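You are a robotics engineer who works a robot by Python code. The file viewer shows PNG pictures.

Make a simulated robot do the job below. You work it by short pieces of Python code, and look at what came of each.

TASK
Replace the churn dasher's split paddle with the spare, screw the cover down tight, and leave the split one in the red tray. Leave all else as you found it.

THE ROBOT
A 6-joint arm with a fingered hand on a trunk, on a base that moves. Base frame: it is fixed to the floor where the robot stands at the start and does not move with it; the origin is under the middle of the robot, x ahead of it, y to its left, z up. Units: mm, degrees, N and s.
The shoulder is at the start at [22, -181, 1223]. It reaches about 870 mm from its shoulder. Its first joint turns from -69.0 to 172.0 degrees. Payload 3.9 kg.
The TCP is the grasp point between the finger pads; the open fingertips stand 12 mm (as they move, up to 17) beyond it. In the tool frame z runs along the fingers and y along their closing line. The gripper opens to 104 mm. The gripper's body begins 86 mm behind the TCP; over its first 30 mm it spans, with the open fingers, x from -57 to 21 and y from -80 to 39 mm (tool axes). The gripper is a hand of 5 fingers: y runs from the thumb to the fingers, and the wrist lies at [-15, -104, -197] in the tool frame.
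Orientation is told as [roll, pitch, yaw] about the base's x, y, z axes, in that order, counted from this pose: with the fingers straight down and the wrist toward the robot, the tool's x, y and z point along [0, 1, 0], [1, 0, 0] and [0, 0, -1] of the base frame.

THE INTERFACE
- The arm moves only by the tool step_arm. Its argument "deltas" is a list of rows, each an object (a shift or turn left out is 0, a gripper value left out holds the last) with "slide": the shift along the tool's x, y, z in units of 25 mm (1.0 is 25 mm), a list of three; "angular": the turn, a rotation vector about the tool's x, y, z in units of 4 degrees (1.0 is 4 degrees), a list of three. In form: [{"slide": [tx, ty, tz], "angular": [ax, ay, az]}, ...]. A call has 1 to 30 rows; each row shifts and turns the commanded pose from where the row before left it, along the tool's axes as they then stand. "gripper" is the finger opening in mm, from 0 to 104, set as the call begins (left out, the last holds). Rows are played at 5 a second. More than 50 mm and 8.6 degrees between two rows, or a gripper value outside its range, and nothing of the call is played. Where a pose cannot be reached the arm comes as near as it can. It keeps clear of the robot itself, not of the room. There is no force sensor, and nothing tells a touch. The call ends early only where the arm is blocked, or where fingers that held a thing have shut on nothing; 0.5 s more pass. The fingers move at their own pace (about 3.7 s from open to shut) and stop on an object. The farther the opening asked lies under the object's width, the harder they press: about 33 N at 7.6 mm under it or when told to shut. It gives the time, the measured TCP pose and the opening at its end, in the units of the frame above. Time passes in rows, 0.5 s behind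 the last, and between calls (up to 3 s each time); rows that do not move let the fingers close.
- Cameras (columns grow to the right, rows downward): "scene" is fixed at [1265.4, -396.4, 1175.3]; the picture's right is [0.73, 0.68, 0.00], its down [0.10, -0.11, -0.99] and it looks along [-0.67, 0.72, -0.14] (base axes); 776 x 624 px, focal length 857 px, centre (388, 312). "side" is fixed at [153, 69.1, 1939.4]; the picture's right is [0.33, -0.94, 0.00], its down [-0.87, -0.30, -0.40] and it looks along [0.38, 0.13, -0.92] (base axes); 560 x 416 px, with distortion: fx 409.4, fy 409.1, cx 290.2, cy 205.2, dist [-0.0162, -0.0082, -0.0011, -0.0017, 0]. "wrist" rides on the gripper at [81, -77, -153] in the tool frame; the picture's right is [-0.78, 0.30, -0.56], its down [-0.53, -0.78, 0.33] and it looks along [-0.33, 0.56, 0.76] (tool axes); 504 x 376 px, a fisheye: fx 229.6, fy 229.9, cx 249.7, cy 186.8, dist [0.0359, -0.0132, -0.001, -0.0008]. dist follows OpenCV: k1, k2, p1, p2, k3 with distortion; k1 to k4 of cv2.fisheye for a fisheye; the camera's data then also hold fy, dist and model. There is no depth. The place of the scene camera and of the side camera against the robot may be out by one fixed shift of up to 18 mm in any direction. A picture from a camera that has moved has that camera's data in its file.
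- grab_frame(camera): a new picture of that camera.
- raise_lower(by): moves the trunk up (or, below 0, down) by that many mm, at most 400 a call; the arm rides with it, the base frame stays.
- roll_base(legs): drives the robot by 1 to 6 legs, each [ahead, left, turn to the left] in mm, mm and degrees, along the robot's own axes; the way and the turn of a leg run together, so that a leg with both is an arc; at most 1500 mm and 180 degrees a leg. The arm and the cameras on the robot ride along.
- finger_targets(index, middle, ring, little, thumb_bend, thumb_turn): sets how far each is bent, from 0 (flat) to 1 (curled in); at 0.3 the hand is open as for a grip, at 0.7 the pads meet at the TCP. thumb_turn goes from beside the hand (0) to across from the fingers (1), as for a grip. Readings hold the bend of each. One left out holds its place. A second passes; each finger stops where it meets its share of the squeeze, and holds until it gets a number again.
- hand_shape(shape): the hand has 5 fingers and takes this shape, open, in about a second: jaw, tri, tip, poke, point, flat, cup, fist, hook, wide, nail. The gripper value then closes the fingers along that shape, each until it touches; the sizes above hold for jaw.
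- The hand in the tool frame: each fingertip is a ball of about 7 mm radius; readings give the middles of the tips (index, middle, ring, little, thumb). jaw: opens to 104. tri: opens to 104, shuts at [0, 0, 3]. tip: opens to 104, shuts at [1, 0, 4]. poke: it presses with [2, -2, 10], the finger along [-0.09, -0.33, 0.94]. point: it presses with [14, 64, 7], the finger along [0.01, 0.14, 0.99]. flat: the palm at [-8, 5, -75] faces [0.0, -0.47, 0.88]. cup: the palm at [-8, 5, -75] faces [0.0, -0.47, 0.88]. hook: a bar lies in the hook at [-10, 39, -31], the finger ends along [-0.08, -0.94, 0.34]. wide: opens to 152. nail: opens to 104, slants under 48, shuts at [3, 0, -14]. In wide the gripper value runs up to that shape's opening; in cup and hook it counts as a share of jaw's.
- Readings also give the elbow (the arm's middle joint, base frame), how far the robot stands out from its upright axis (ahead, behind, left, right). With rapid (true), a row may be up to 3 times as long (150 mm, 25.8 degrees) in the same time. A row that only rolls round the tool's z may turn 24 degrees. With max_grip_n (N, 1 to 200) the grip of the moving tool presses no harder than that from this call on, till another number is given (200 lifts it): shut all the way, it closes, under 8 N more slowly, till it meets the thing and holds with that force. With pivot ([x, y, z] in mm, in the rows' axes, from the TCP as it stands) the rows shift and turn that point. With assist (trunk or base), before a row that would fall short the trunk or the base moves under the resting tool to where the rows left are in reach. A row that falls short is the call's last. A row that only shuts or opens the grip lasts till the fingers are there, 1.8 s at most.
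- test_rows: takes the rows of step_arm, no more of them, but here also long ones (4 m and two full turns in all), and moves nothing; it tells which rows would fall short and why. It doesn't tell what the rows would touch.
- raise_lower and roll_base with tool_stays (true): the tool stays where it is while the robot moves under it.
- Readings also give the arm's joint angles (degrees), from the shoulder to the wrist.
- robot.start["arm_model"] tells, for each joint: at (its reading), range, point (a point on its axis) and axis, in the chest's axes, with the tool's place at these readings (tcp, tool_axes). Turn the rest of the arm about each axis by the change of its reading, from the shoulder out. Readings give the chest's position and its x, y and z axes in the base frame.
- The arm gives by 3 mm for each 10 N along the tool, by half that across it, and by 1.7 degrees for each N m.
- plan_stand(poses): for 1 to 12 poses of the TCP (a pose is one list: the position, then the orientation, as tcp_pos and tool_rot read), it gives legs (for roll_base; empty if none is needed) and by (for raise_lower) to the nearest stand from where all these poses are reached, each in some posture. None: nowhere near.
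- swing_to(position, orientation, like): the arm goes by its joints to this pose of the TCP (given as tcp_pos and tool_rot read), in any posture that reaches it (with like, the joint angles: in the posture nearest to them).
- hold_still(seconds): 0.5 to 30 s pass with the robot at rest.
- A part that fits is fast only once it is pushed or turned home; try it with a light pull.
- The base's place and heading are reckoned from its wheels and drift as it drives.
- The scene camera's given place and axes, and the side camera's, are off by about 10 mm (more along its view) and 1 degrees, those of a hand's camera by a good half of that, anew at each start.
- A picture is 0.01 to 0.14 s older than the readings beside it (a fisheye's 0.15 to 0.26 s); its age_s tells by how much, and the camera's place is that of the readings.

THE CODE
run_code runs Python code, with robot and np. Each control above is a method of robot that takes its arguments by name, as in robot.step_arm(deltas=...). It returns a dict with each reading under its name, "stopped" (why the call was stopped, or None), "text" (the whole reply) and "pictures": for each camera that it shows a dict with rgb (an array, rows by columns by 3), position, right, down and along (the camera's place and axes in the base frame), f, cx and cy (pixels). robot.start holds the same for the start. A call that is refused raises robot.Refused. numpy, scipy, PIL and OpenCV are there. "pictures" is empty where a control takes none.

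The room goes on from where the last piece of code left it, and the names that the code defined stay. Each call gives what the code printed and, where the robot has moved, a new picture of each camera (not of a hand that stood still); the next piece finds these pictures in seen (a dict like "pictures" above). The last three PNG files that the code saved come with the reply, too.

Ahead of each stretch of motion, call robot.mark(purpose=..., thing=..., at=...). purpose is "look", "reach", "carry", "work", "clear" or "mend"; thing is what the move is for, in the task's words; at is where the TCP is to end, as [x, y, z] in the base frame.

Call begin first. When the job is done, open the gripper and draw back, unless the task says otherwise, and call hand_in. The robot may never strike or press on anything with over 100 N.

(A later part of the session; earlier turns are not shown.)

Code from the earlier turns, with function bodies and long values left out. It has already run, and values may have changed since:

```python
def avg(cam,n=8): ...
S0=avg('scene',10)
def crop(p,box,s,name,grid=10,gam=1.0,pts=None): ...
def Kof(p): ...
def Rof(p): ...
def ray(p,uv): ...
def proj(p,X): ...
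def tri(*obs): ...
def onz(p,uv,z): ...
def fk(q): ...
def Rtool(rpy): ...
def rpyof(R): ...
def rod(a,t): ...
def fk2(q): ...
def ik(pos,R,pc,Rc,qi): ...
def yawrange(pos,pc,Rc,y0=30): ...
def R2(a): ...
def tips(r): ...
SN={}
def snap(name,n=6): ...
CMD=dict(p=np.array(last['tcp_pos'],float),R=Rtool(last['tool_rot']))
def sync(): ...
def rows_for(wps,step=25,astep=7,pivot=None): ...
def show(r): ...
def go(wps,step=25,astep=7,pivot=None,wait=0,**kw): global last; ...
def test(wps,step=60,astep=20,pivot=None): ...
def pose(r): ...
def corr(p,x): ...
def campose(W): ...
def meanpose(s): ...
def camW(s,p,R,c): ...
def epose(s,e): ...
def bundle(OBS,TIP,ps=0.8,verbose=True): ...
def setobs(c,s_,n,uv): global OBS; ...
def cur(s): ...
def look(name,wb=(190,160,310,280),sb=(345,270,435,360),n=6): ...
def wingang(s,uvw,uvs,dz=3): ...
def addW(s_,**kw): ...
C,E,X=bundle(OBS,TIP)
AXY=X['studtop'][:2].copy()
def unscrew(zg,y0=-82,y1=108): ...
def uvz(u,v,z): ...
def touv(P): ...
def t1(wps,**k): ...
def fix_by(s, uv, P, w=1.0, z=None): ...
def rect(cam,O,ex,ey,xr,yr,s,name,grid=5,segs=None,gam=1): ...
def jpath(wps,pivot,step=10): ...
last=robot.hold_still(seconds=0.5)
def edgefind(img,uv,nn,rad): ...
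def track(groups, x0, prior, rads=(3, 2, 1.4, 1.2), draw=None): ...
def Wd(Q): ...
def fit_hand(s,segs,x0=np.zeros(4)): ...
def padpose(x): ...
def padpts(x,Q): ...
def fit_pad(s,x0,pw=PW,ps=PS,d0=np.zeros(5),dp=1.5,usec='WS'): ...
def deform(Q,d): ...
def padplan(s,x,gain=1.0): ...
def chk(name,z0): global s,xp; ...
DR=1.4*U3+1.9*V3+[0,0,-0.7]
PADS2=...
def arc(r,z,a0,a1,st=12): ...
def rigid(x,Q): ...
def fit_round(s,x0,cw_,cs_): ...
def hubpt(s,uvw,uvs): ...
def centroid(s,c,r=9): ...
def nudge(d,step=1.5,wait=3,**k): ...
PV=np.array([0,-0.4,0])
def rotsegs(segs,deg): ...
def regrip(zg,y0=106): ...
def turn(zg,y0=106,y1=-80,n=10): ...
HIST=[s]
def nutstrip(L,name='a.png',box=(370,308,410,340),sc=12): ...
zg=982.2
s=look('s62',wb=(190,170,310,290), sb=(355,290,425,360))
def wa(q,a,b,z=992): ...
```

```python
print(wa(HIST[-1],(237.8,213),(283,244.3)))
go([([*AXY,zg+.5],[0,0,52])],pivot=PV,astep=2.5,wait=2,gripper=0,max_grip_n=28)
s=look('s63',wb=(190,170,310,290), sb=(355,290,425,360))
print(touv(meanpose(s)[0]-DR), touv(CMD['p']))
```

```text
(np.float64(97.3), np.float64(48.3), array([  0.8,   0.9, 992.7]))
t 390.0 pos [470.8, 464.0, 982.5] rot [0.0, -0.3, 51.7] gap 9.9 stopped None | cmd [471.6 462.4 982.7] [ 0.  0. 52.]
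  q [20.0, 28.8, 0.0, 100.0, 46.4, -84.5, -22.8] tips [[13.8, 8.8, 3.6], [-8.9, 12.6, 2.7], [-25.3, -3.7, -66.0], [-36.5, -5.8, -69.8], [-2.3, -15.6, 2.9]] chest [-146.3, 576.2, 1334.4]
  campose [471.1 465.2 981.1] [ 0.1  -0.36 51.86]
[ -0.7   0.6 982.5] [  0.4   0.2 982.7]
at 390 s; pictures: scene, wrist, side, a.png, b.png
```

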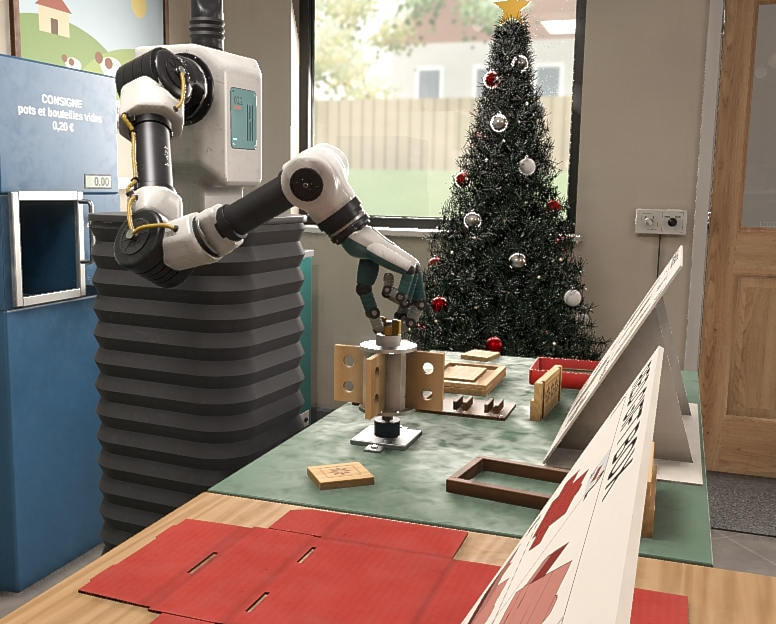

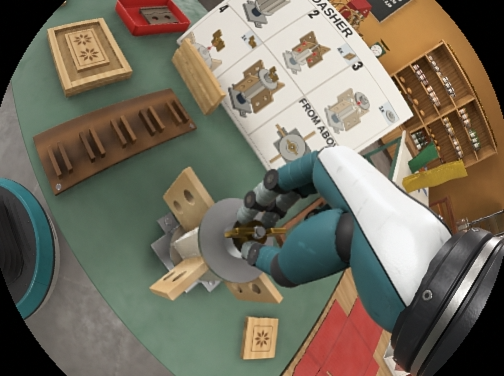

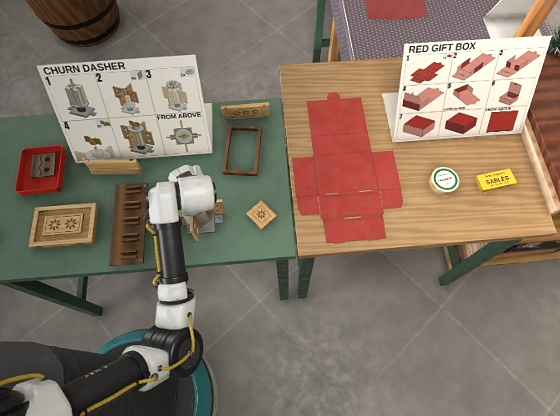

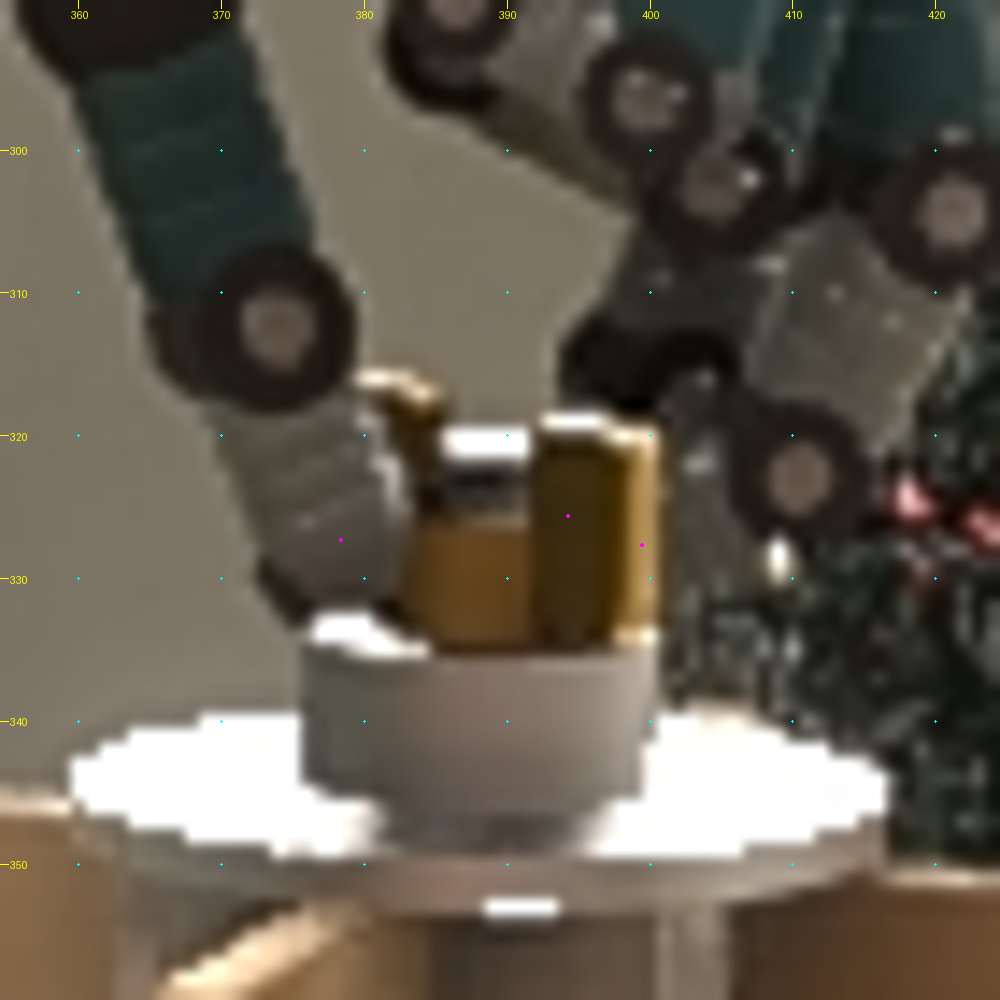

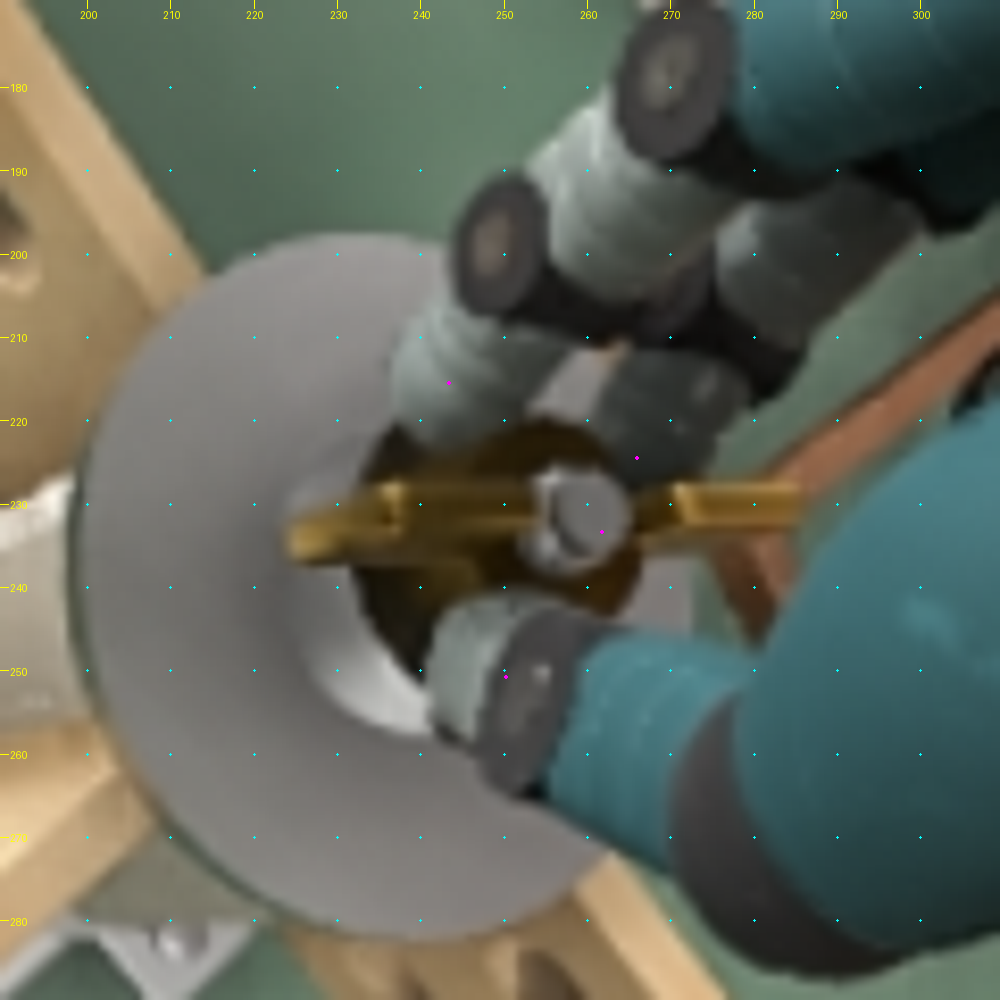

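```python
print(wa(s,(236,230),(285.5,230)))
go([([*AXY,zg+.5],[0,0,37])],pivot=PV,astep=3,wait=2)
s=look('s64',wb=(190,170,310,290), sb=(355,290,425,360))
print(touv(meanpose(s)[0]-DR), touv(CMD['p']))
```

```text
(np.float64(79.9), np.float64(48.6), array([ -1.6,   0.5, 992.7]))
t 392.0 pos [469.4, 464.9, 981.8] rot [0.3, -0.2, 36.7] gap 9.7 stopped None | cmd [471.7 462.3 982.7] [ 0.  0. 37.]
  q [17.6, 25.2, 0.0, 103.8, 33.8, -83.2, -8.4] tips [[10.2, 8.9, 3.7], [-12.2, 11.9, 3.0], [-25.3, -3.7, -66.0], [-36.5, -5.8, -69.8], [9.4, -9.8, 1.5]] chest [-148.8, 576.7, 1334.9]
  campose [471.1 465.3 981.9] [ 0.23 -0.16 36.62]
[ -1.1   1.3 982.5] [  0.4   0.1 982.7]
at 392 s; pictures: scene, wrist, side, a.png, b.png
```

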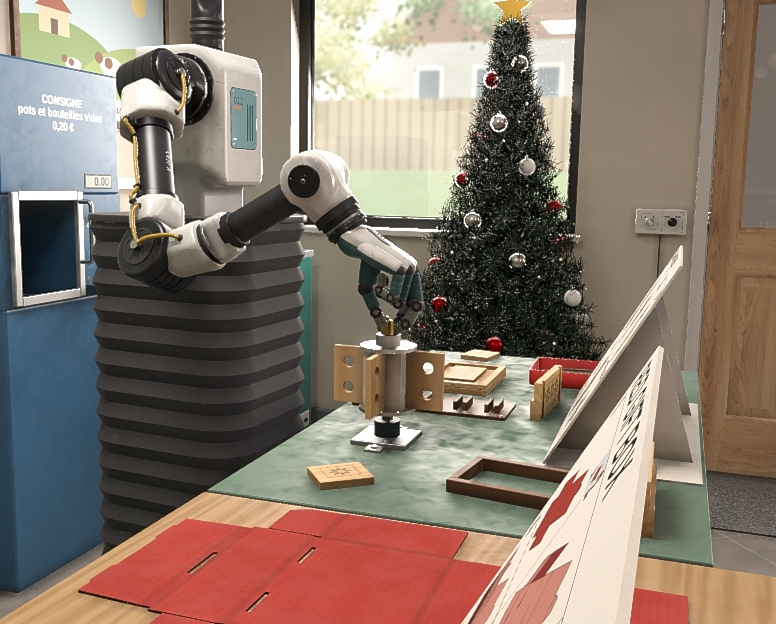

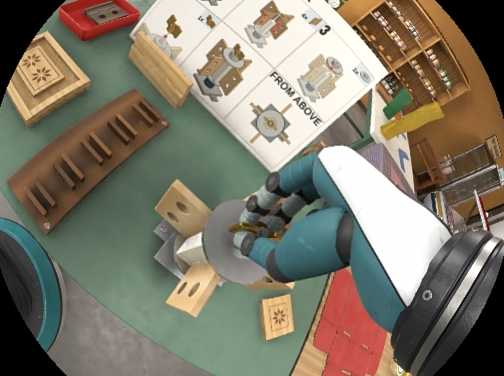

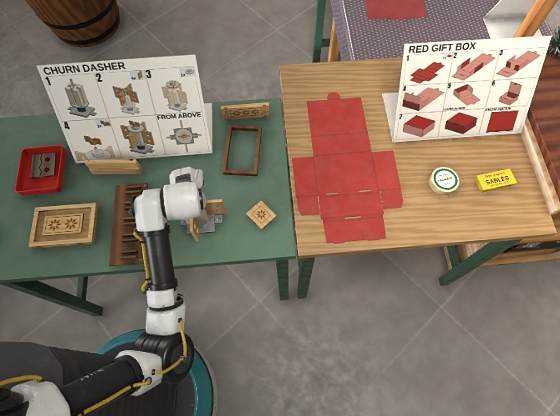

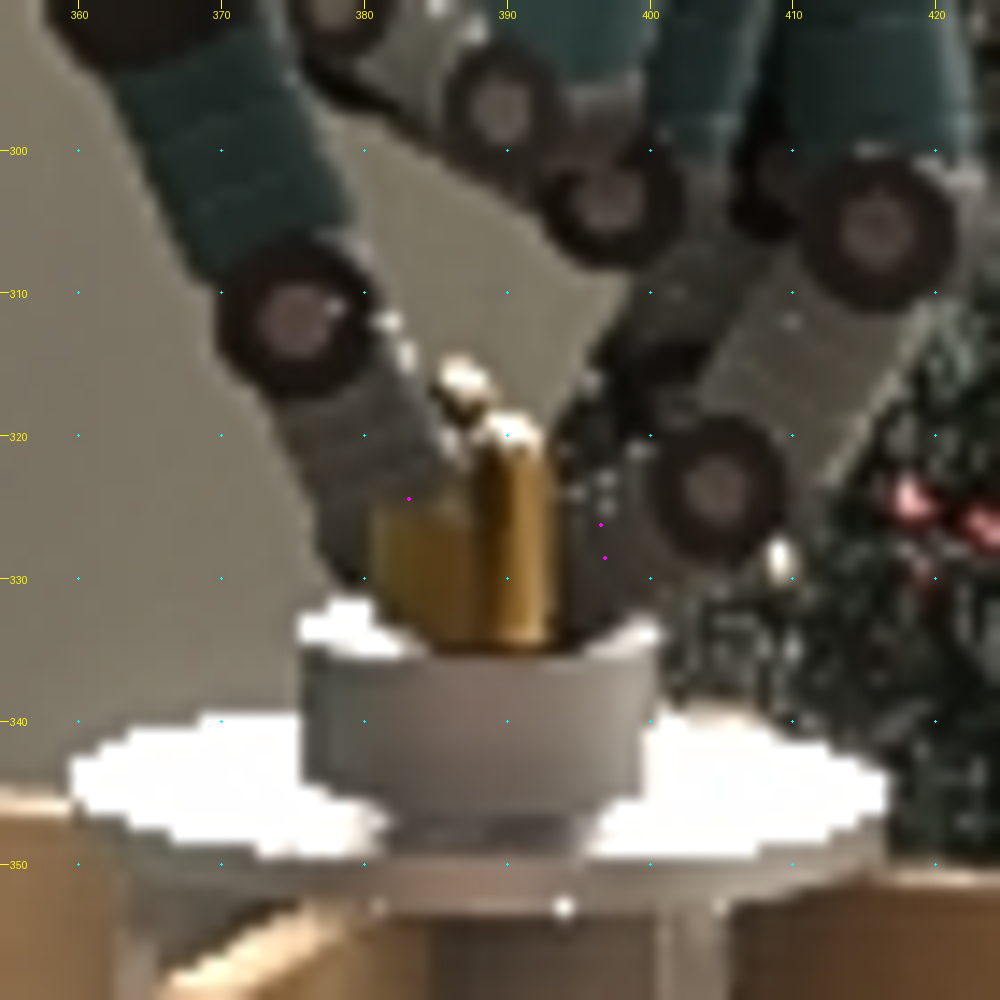

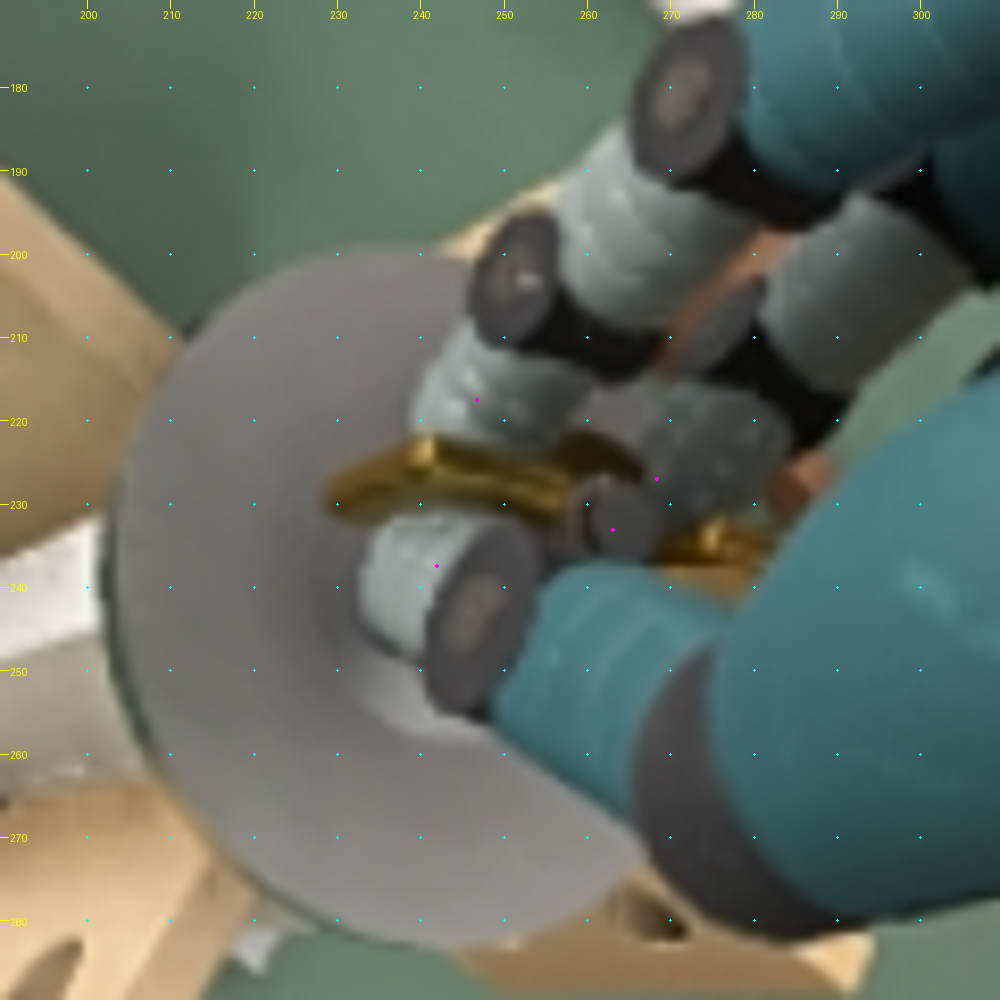

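```python
print(wa(s,(240,224),(275,234)))
def wsc(xr):
    # wing angle from the scene column of the near wing's end face
    out=[]
    for a in np.arange(-30,140,1.0):
        d=np.array([np.sin(np.radians(a)),-np.cos(np.radians(a))]);out.append((abs(proj(corr(S0,C[1]),[[*(AXY+24*d),980]])[0][0]-proj(corr(S0,C[1]),[[*AXY,980]])[0][0]+388.5-xr),a))
    return min(out)[1]
print([wsc(x) for x in (401.7,399.3,391.3,382.3)])
go([([*AXY,zg+.5],[0,0,21])],pivot=PV,astep=3,wait=2)
s=look('s65',wb=(190,170,310,290), sb=(355,290,425,360))
print(touv(meanpose(s)[0]-DR), touv(CMD['p']))
```

```text
(np.float64(51.3), np.float64(33.3), array([ -4.1,   5. , 992.7]))
[np.float64(92.0), np.float64(81.0), np.float64(53.0), np.float64(23.0)]
t 394.2 pos [469.5, 471.0, 981.4] rot [0.7, -0.1, 20.3] gap 9.9 stopped None | cmd [471.7 462.2 982.7] [ 0.  0. 21.]
  q [16.8, 19.1, 0.0, 105.3, 18.4, -84.1, 5.3] tips [[8.3, 4.8, 1.8], [-5.2, 13.8, 2.6], [-25.3, -3.7, -66.0], [-36.5, -5.8, -69.8], [1.4, -13.0, 1.0]] chest [-148.0, 579.0, 1334.5]
  campose [469.6 471.1 982. ] [ 0.57 -0.19 20.31]
[  0.8   7.  982.4] [  0.4  -0.  982.7]
at 394 s; pictures: scene, wrist, side, a.png, b.png
```

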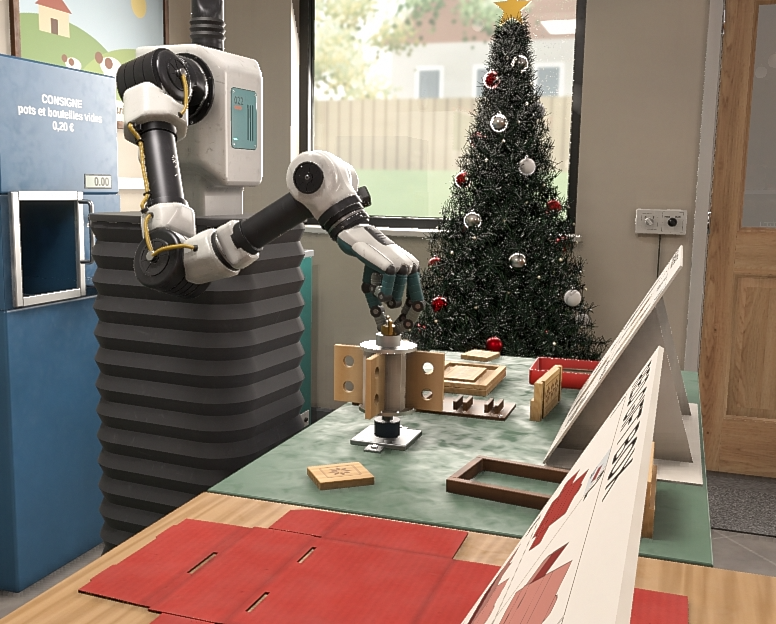

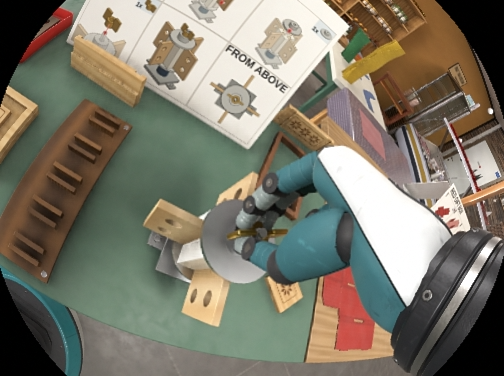

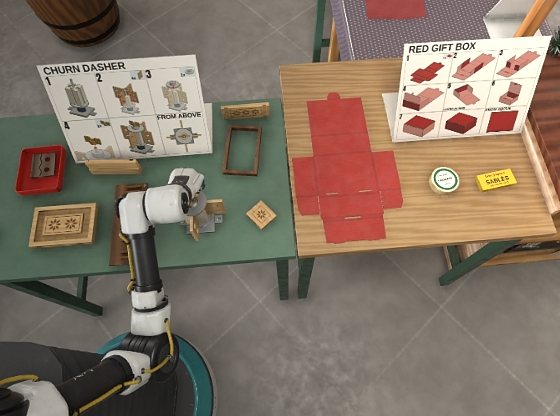

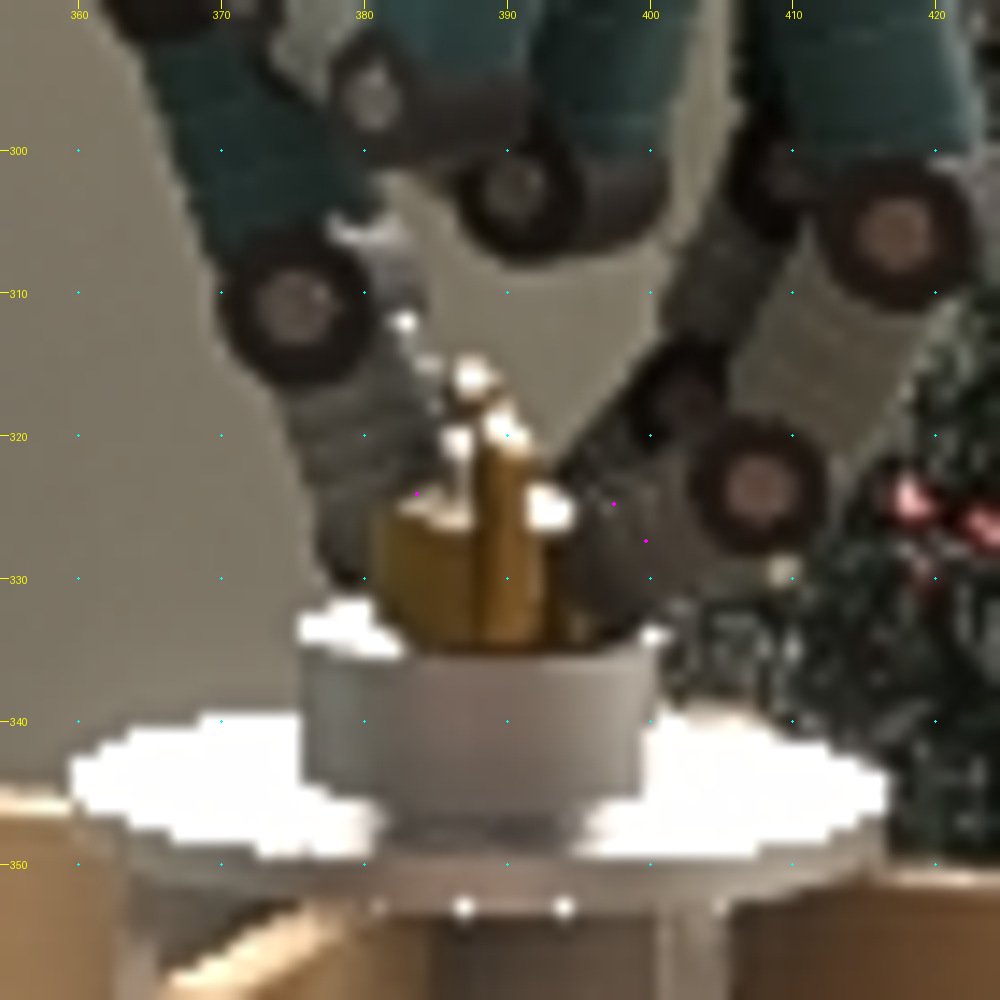

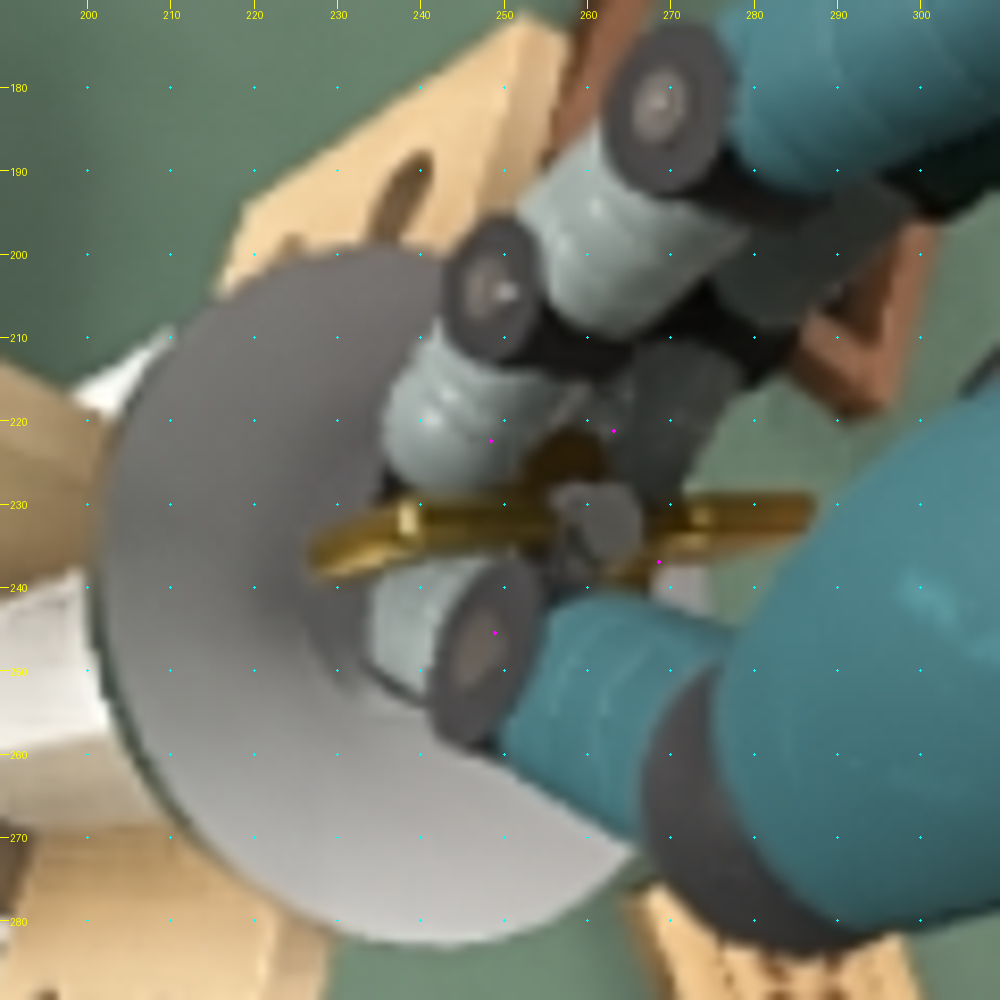

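```python
print(last['text'])
print(wa(s,(238.3,232.3),(286.5,230.5)))
try:
    fit_hand(s,PADS2,x0=[-1.4,-8,.7,0]);print(touv(s['tp'][0]))
except Exception as e: print(e)
am=robot.start['arm_model'];print(am if len(str(am))<1800 else str(am)[:1800])
for k in ('s62','s63','s64','s65'):
    q=SN[k];print(k,q['W']['position'],q['r']['tcp_pos'],q['r']['bend'])
nutstrip([SN[k] for k in ('s62','s63','s64','s65')]+[dict(S=S0)],'a.png')
```

```text
t: 394.2
tcp_pos: [469.5, 471.0, 981.4]
tool_rot: [0.7, -0.1, 20.3]
finger_gap: 9.9
shape: tri
bend: [0.71, 0.65, 1.0, 1.0, 0.64, 1.0]
fingertips: [[8.3, 4.8, 1.8], [-5.2, 13.8, 2.6], [-25.3, -3.7, -66.0], [-36.5, -5.8, -69.8], [1.4, -13.0, 1.0]]
joint angles: [16.8, 19.1, 0.0, 105.3, 18.4, -84.1, 5.3]
elbow: [98.1, 364.2, 1044.6]
joints allow a turn about the tool's z of: [110.0, -90.0]
trunk travel left (down, up): [-437.0, 20.0]
robot x, y, heading: [-121.2, 589.8, 20.3]
stands out: [567.0, 290.0, 292.0, 381.0]
chest position: [-148.0, 579.0, 1334.5]
chest axes: [[0.9375, 0.3481, -0.002], [-0.3481, 0.9375, 0.0008], [0.0021, 0.0, 1.0]]
(np.float64(49.8), np.float64(47.5), array([ -0.5,   5.7, 992.7]))
   seg res [-0.1, -0.03, -0.07, 0.06, -0.31, 0.0, -0.03, 0.03]
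hand corr (u,v,z,yaw) [-1.31 -6.45  0.62 -0.09]
[  0.9   2.4 982.3]
{'at': [35.76, 30.47, 0.0, 124.68, 34.08, -115.75, 18.58], 'range': [[-66.0, 170.0], [-23.0, 147.0], [0.0, 0.0], [2.0, 144.0], [-164.0, 164.0], [-115.0, 115.0], [-172.0, 172.0]], 'point': [[38.5, -108.0, 1.3], [38.5, -177.7, 1.6], [88.6, -228.2, -67.7], [229.7, -346.2, -211.8], [292.7, -330.4, -133.8], [386.1, -328.9, 60.0], [421.2, -329.1, 17.7]], 'axis': [[-0.0001, -1.0, 0.0029], [-0.8108, -0.0016, -0.5853], [0.0, 0.0, 0.0], [-0.2969, -0.8606, 0.4137], [0.3798, 0.2911, 0.8781], [0.245, -0.947, 0.2079], [0.6385, -0.0037, -0.7696]], 'slides': [False, False, False, False, False, False, False], 'tcp': [499.6, -314.8, -132.2], 'tool_axes': [[0.0003, 1.0, -0.0047], [0.9989, 0.0, 0.0468], [0.0468, -0.0047, -0.9989]]}
s62 [ 365.6  427.7 1133.9] [470.0, 463.7, 980.2] [0.65, 0.66, 1.0, 1.0, 0.63, 1.0]
s63 [ 359.7  454.1 1133.5] [470.8, 464.0, 982.5] [0.67, 0.67, 1.0, 1.0, 0.63, 1.0]
s64 [ 361.3  483.9 1134.7] [469.4, 464.9, 981.8] [0.69, 0.67, 1.0, 1.0, 0.66, 0.97]
s65 [ 369.7  518.9 1135.3] [469.5, 471.0, 981.4] [0.71, 0.65, 1.0, 1.0, 0.64, 1.0]
at 394 s; pictures: a.png
```

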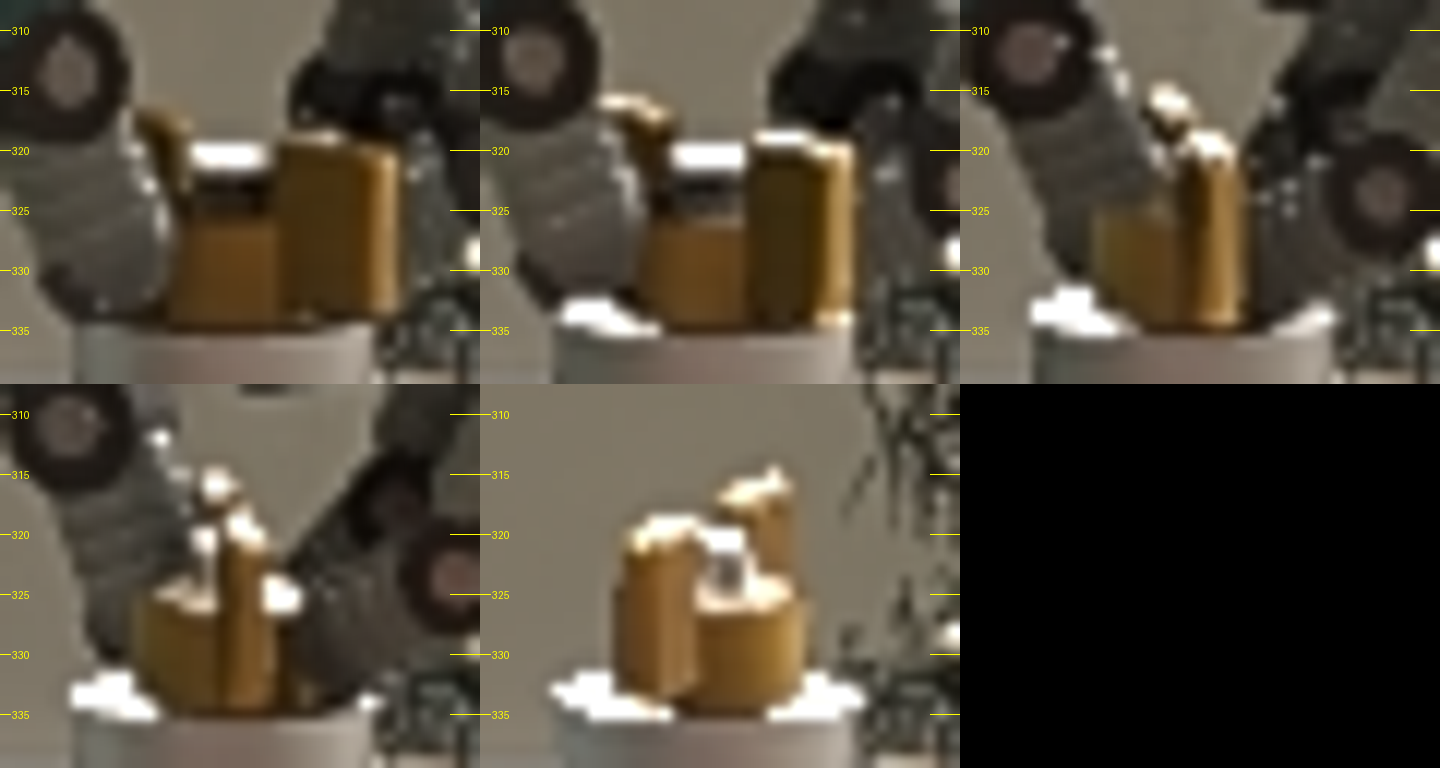

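```python
go([([*AXY,zg+.5],[0,0,14])],pivot=PV,astep=1.8,wait=2,gripper=0,max_grip_n=40)
s=look('s66',wb=(190,170,310,290), sb=(355,290,425,360))
print(touv(meanpose(s)[0]-DR), touv(CMD['p']),last['bend'])
nutstrip([SN[k] for k in ('s64','s65','s66')],'c.png')
```

```text
t 395.5 pos [468.6, 469.5, 981.9] rot [0.7, 0.1, 14.0] gap 7.2 stopped None | cmd [471.7 462.2 982.7] [ 0.  0. 14.]
  q [17.0, 16.7, 0.0, 105.3, 12.4, -85.0, 10.1] tips [[9.2, -0.3, -0.2], [-4.6, 14.6, 4.5], [-25.3, -3.7, -66.0], [-36.5, -5.8, -69.8], [1.1, -12.0, 1.5]] chest [-148.9, 579.8, 1333.6]
  campose [468.3 470.4 981.3] [ 0.68 -0.03 13.89]
[ -0.6   6.5 982.3] [  0.4  -0.1 982.7] [0.73, 0.63, 1.0, 1.0, 0.65, 1.0]
at 396 s; pictures: scene, wrist, side, a.png, b.png, c.png
```

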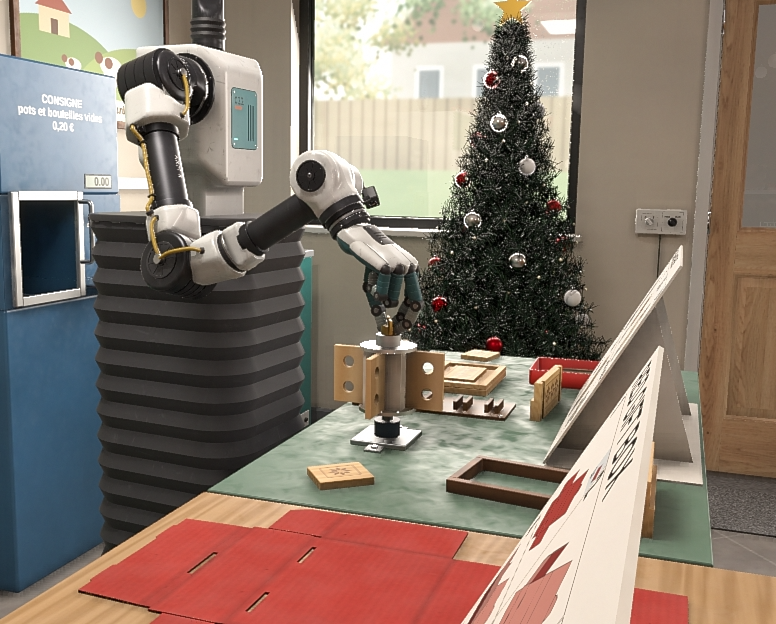

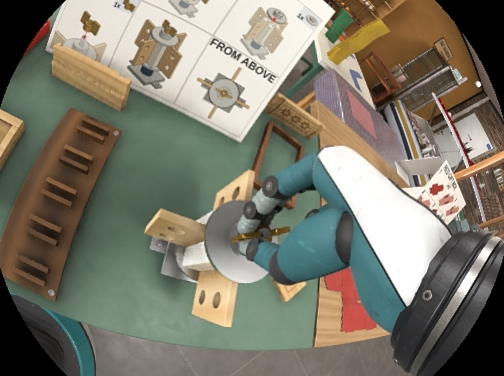

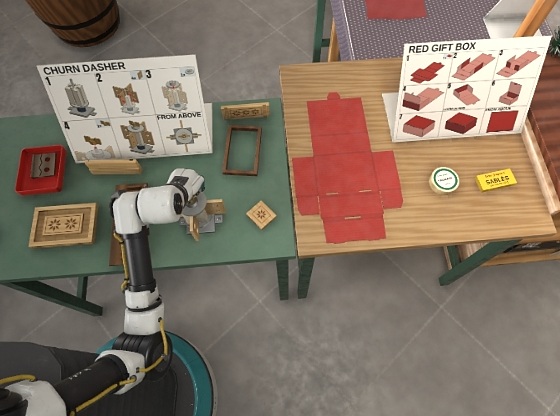

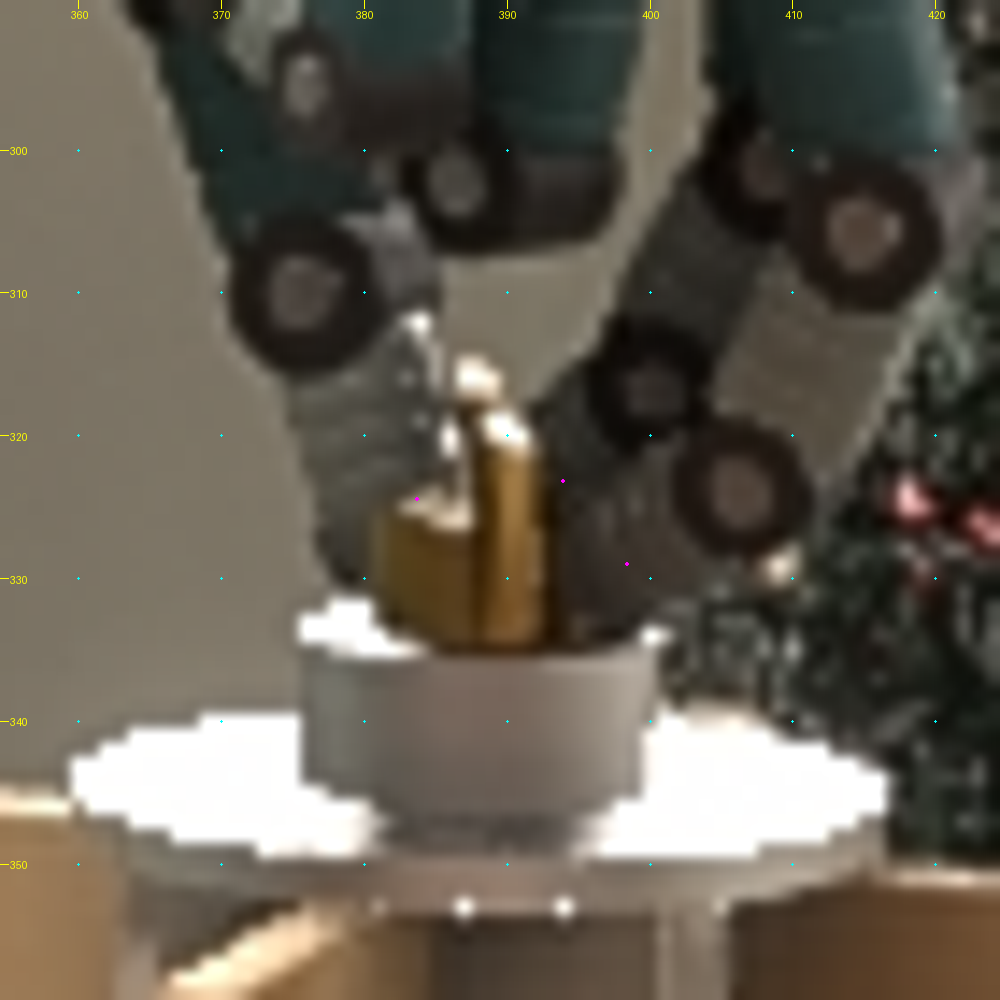

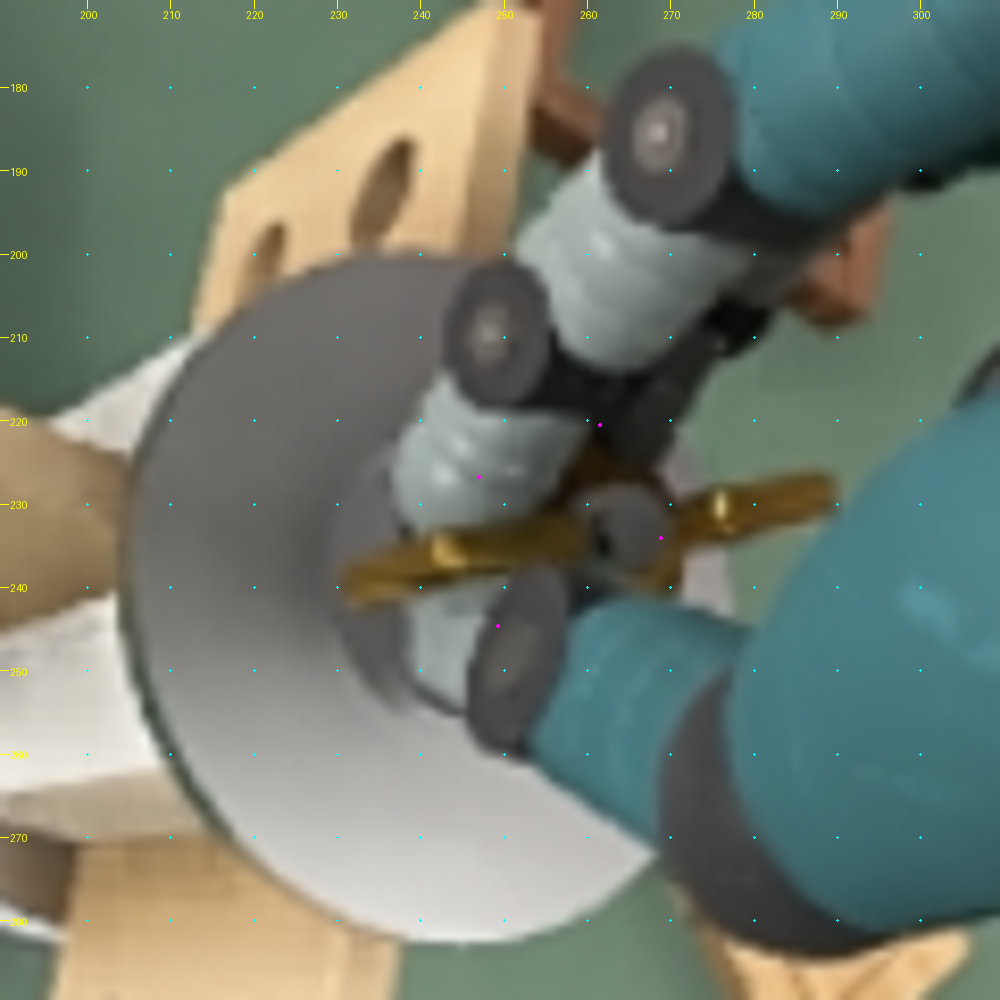

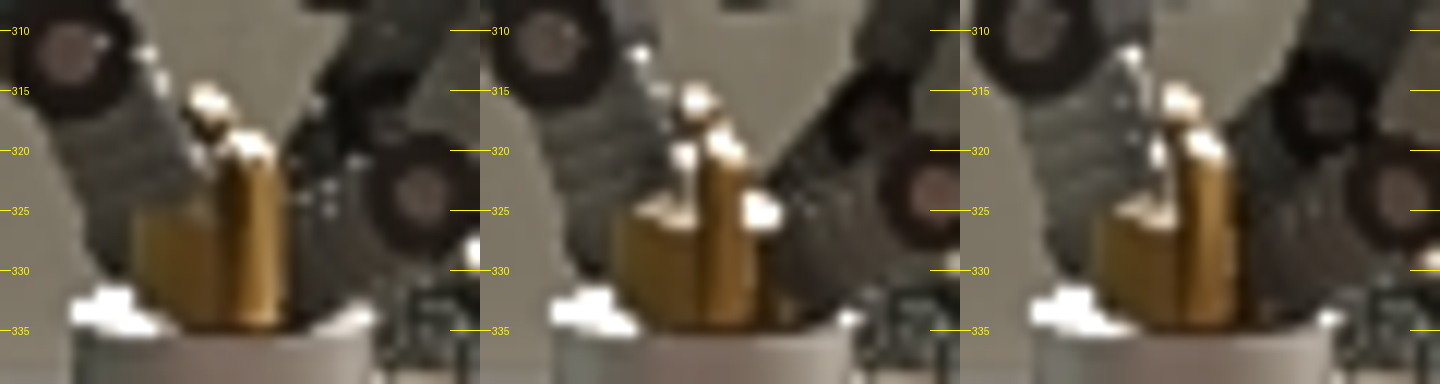

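```python
last=robot.finger_targets(index=0.58,middle=0.75,thumb_bend=0.72);show(last)
s=look('s67',wb=(190,170,310,290), sb=(355,290,425,360))
print(touv(meanpose(s)[0]-DR), touv(CMD['p']),last['bend'])
nutstrip([SN[k] for k in ('s65','s66','s67')],'c.png')
```

```text
t 396.6 pos [470.2, 467.7, 984.7] rot [0.7, 0.2, 13.7] gap 28.5 stopped None | cmd [471.7 462.2 982.7] [ 0.  0. 14.]
  q [17.3, 16.9, 0.0, 105.2, 12.4, -85.3, 10.3] tips [[13.8, 26.8, 2.9], [-11.4, 14.4, 2.7], [-25.3, -3.7, -66.0], [-36.5, -5.8, -69.8], [2.1, -14.3, 6.3]] chest [-148.6, 579.3, 1333.6]
  campose [469.9 469.2 985.2] [ 0.61  0.02 13.66]
[  0.2   4.4 985.7] [  0.4  -0.1 982.7] [0.54, 0.66, 1.0, 1.0, 0.7, 1.0]
at 397 s; pictures: scene, wrist, side, a.png, b.png, c.png
```

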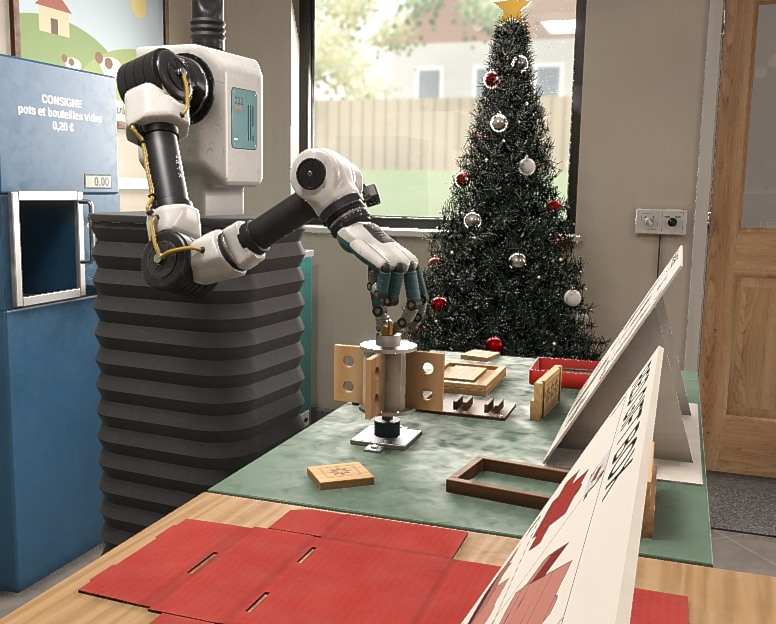

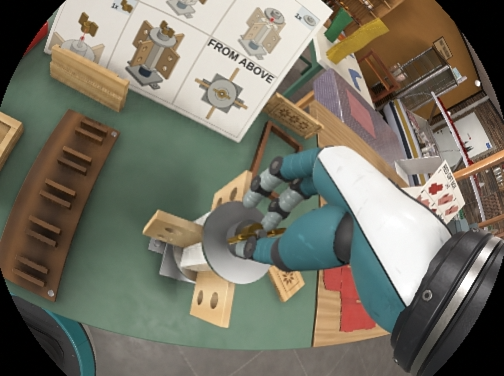

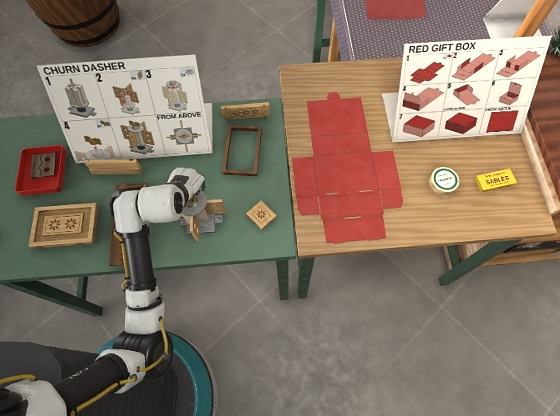

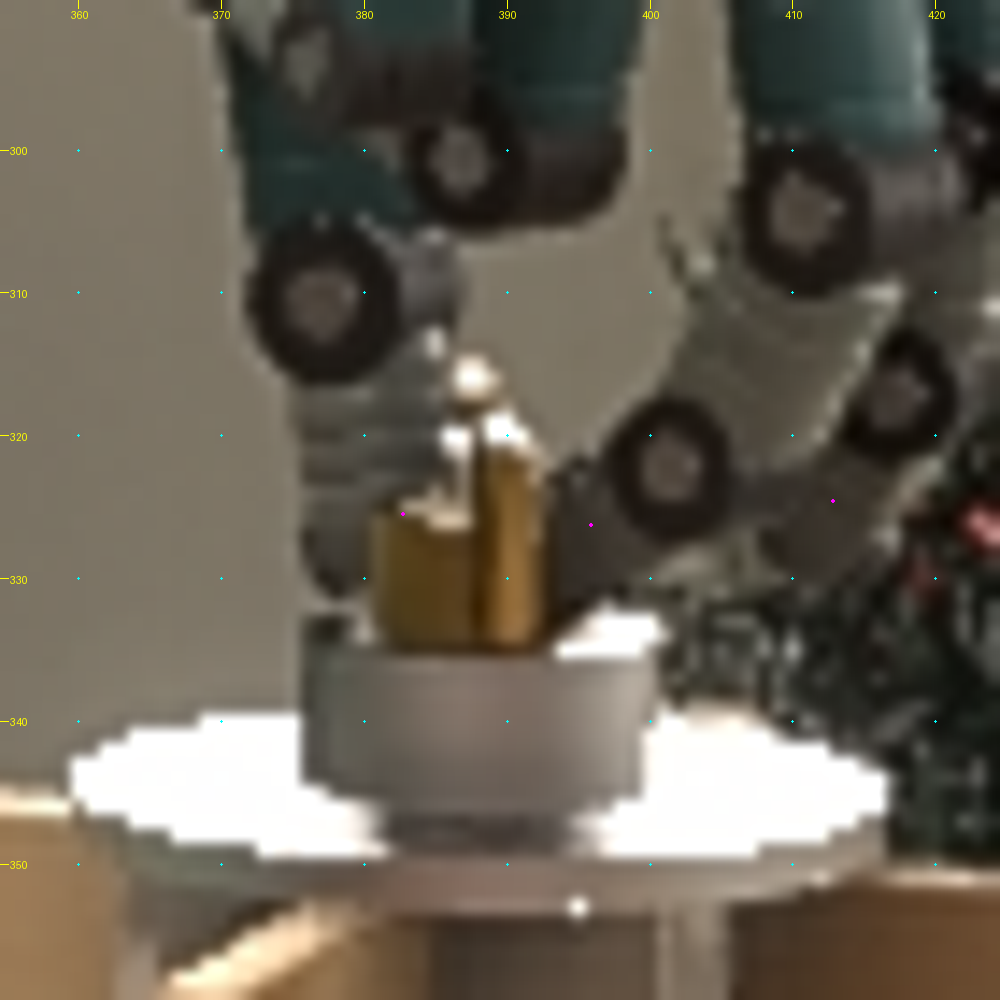

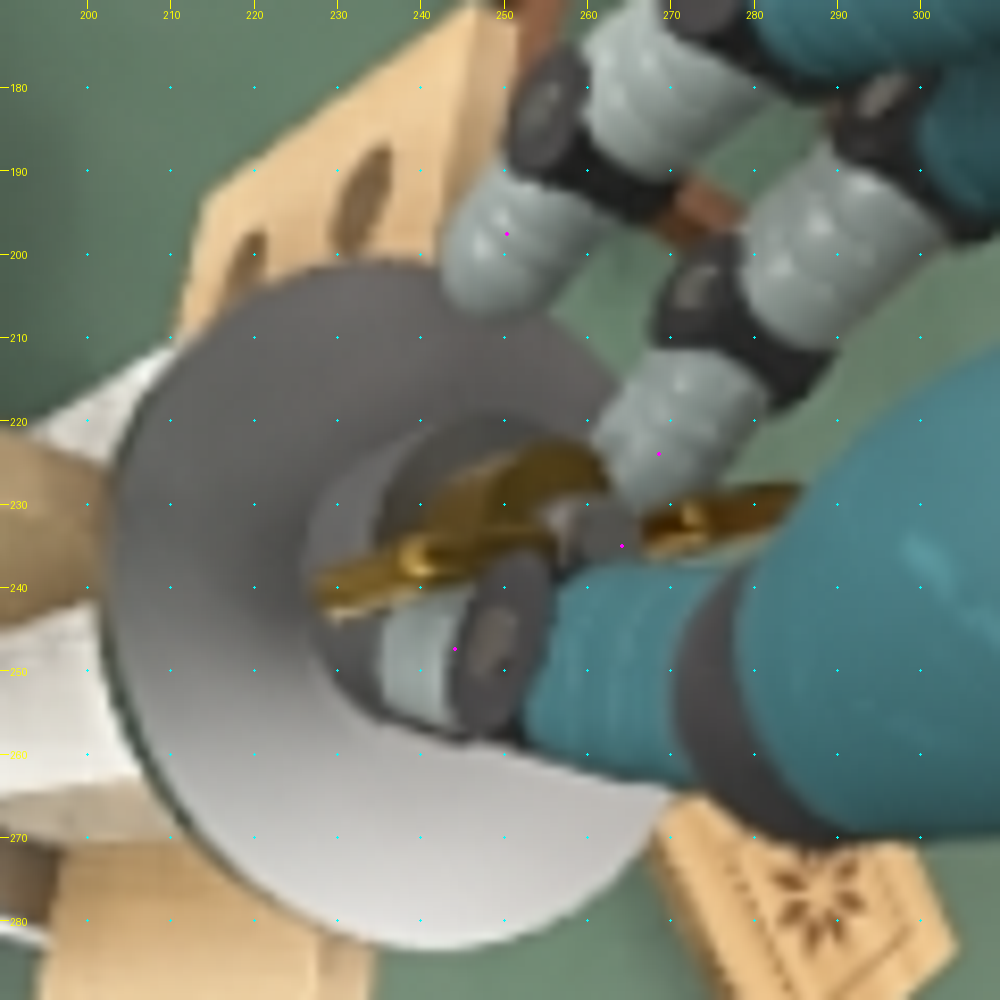

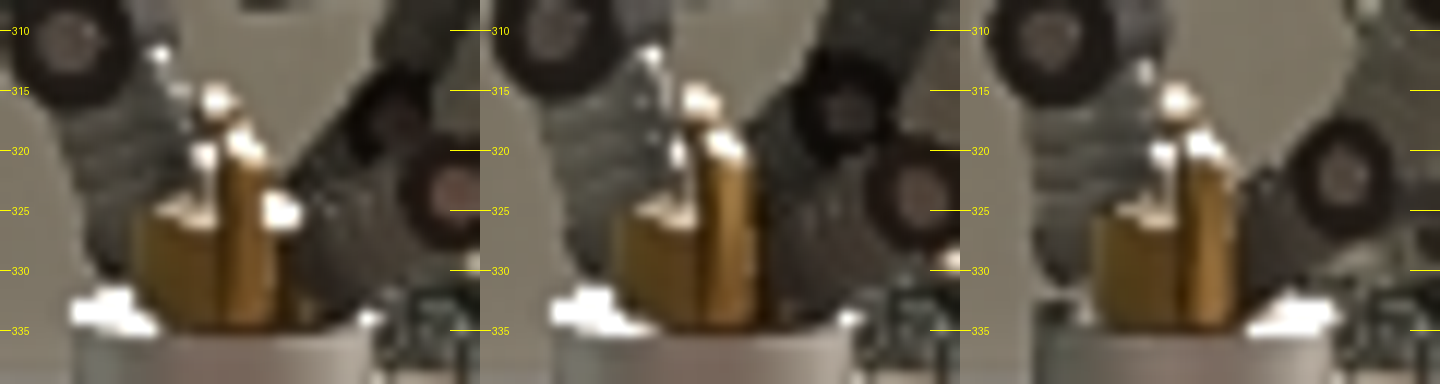

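```python
go([([*AXY,zg+.5],[0,0,8])],pivot=PV,astep=2,wait=1)
s=look('s68',wb=(190,170,310,290), sb=(355,290,425,360))
print(touv(meanpose(s)[0]-DR), touv(CMD['p']),last['bend'])
nutstrip([SN[k] for k in ('s66','s67','s68')],'c.png')
```

```text
t 397.6 pos [471.5, 469.0, 984.5] rot [0.3, -0.1, 7.8] gap 30.2 stopped None | cmd [471.7 462.1 982.7] [0. 0. 8.]
  q [17.6, 14.3, 0.0, 105.0, 6.4, -85.9, 14.5] tips [[15.3, 27.7, 2.7], [-10.4, 13.9, 4.5], [-25.3, -3.7, -66.0], [-36.5, -5.8, -69.8], [-0.1, -15.2, 6.0]] chest [-149.5, 578.7, 1334.8]
  campose [470.5 470.  984.4] [ 0.51 -0.21  7.8 ]
[  1.4   4.9 985.1] [  0.4  -0.1 982.7] [0.54, 0.65, 1.0, 1.0, 0.7, 1.0]
at 398 s; pictures: scene, wrist, side, a.png, b.png, c.png
```

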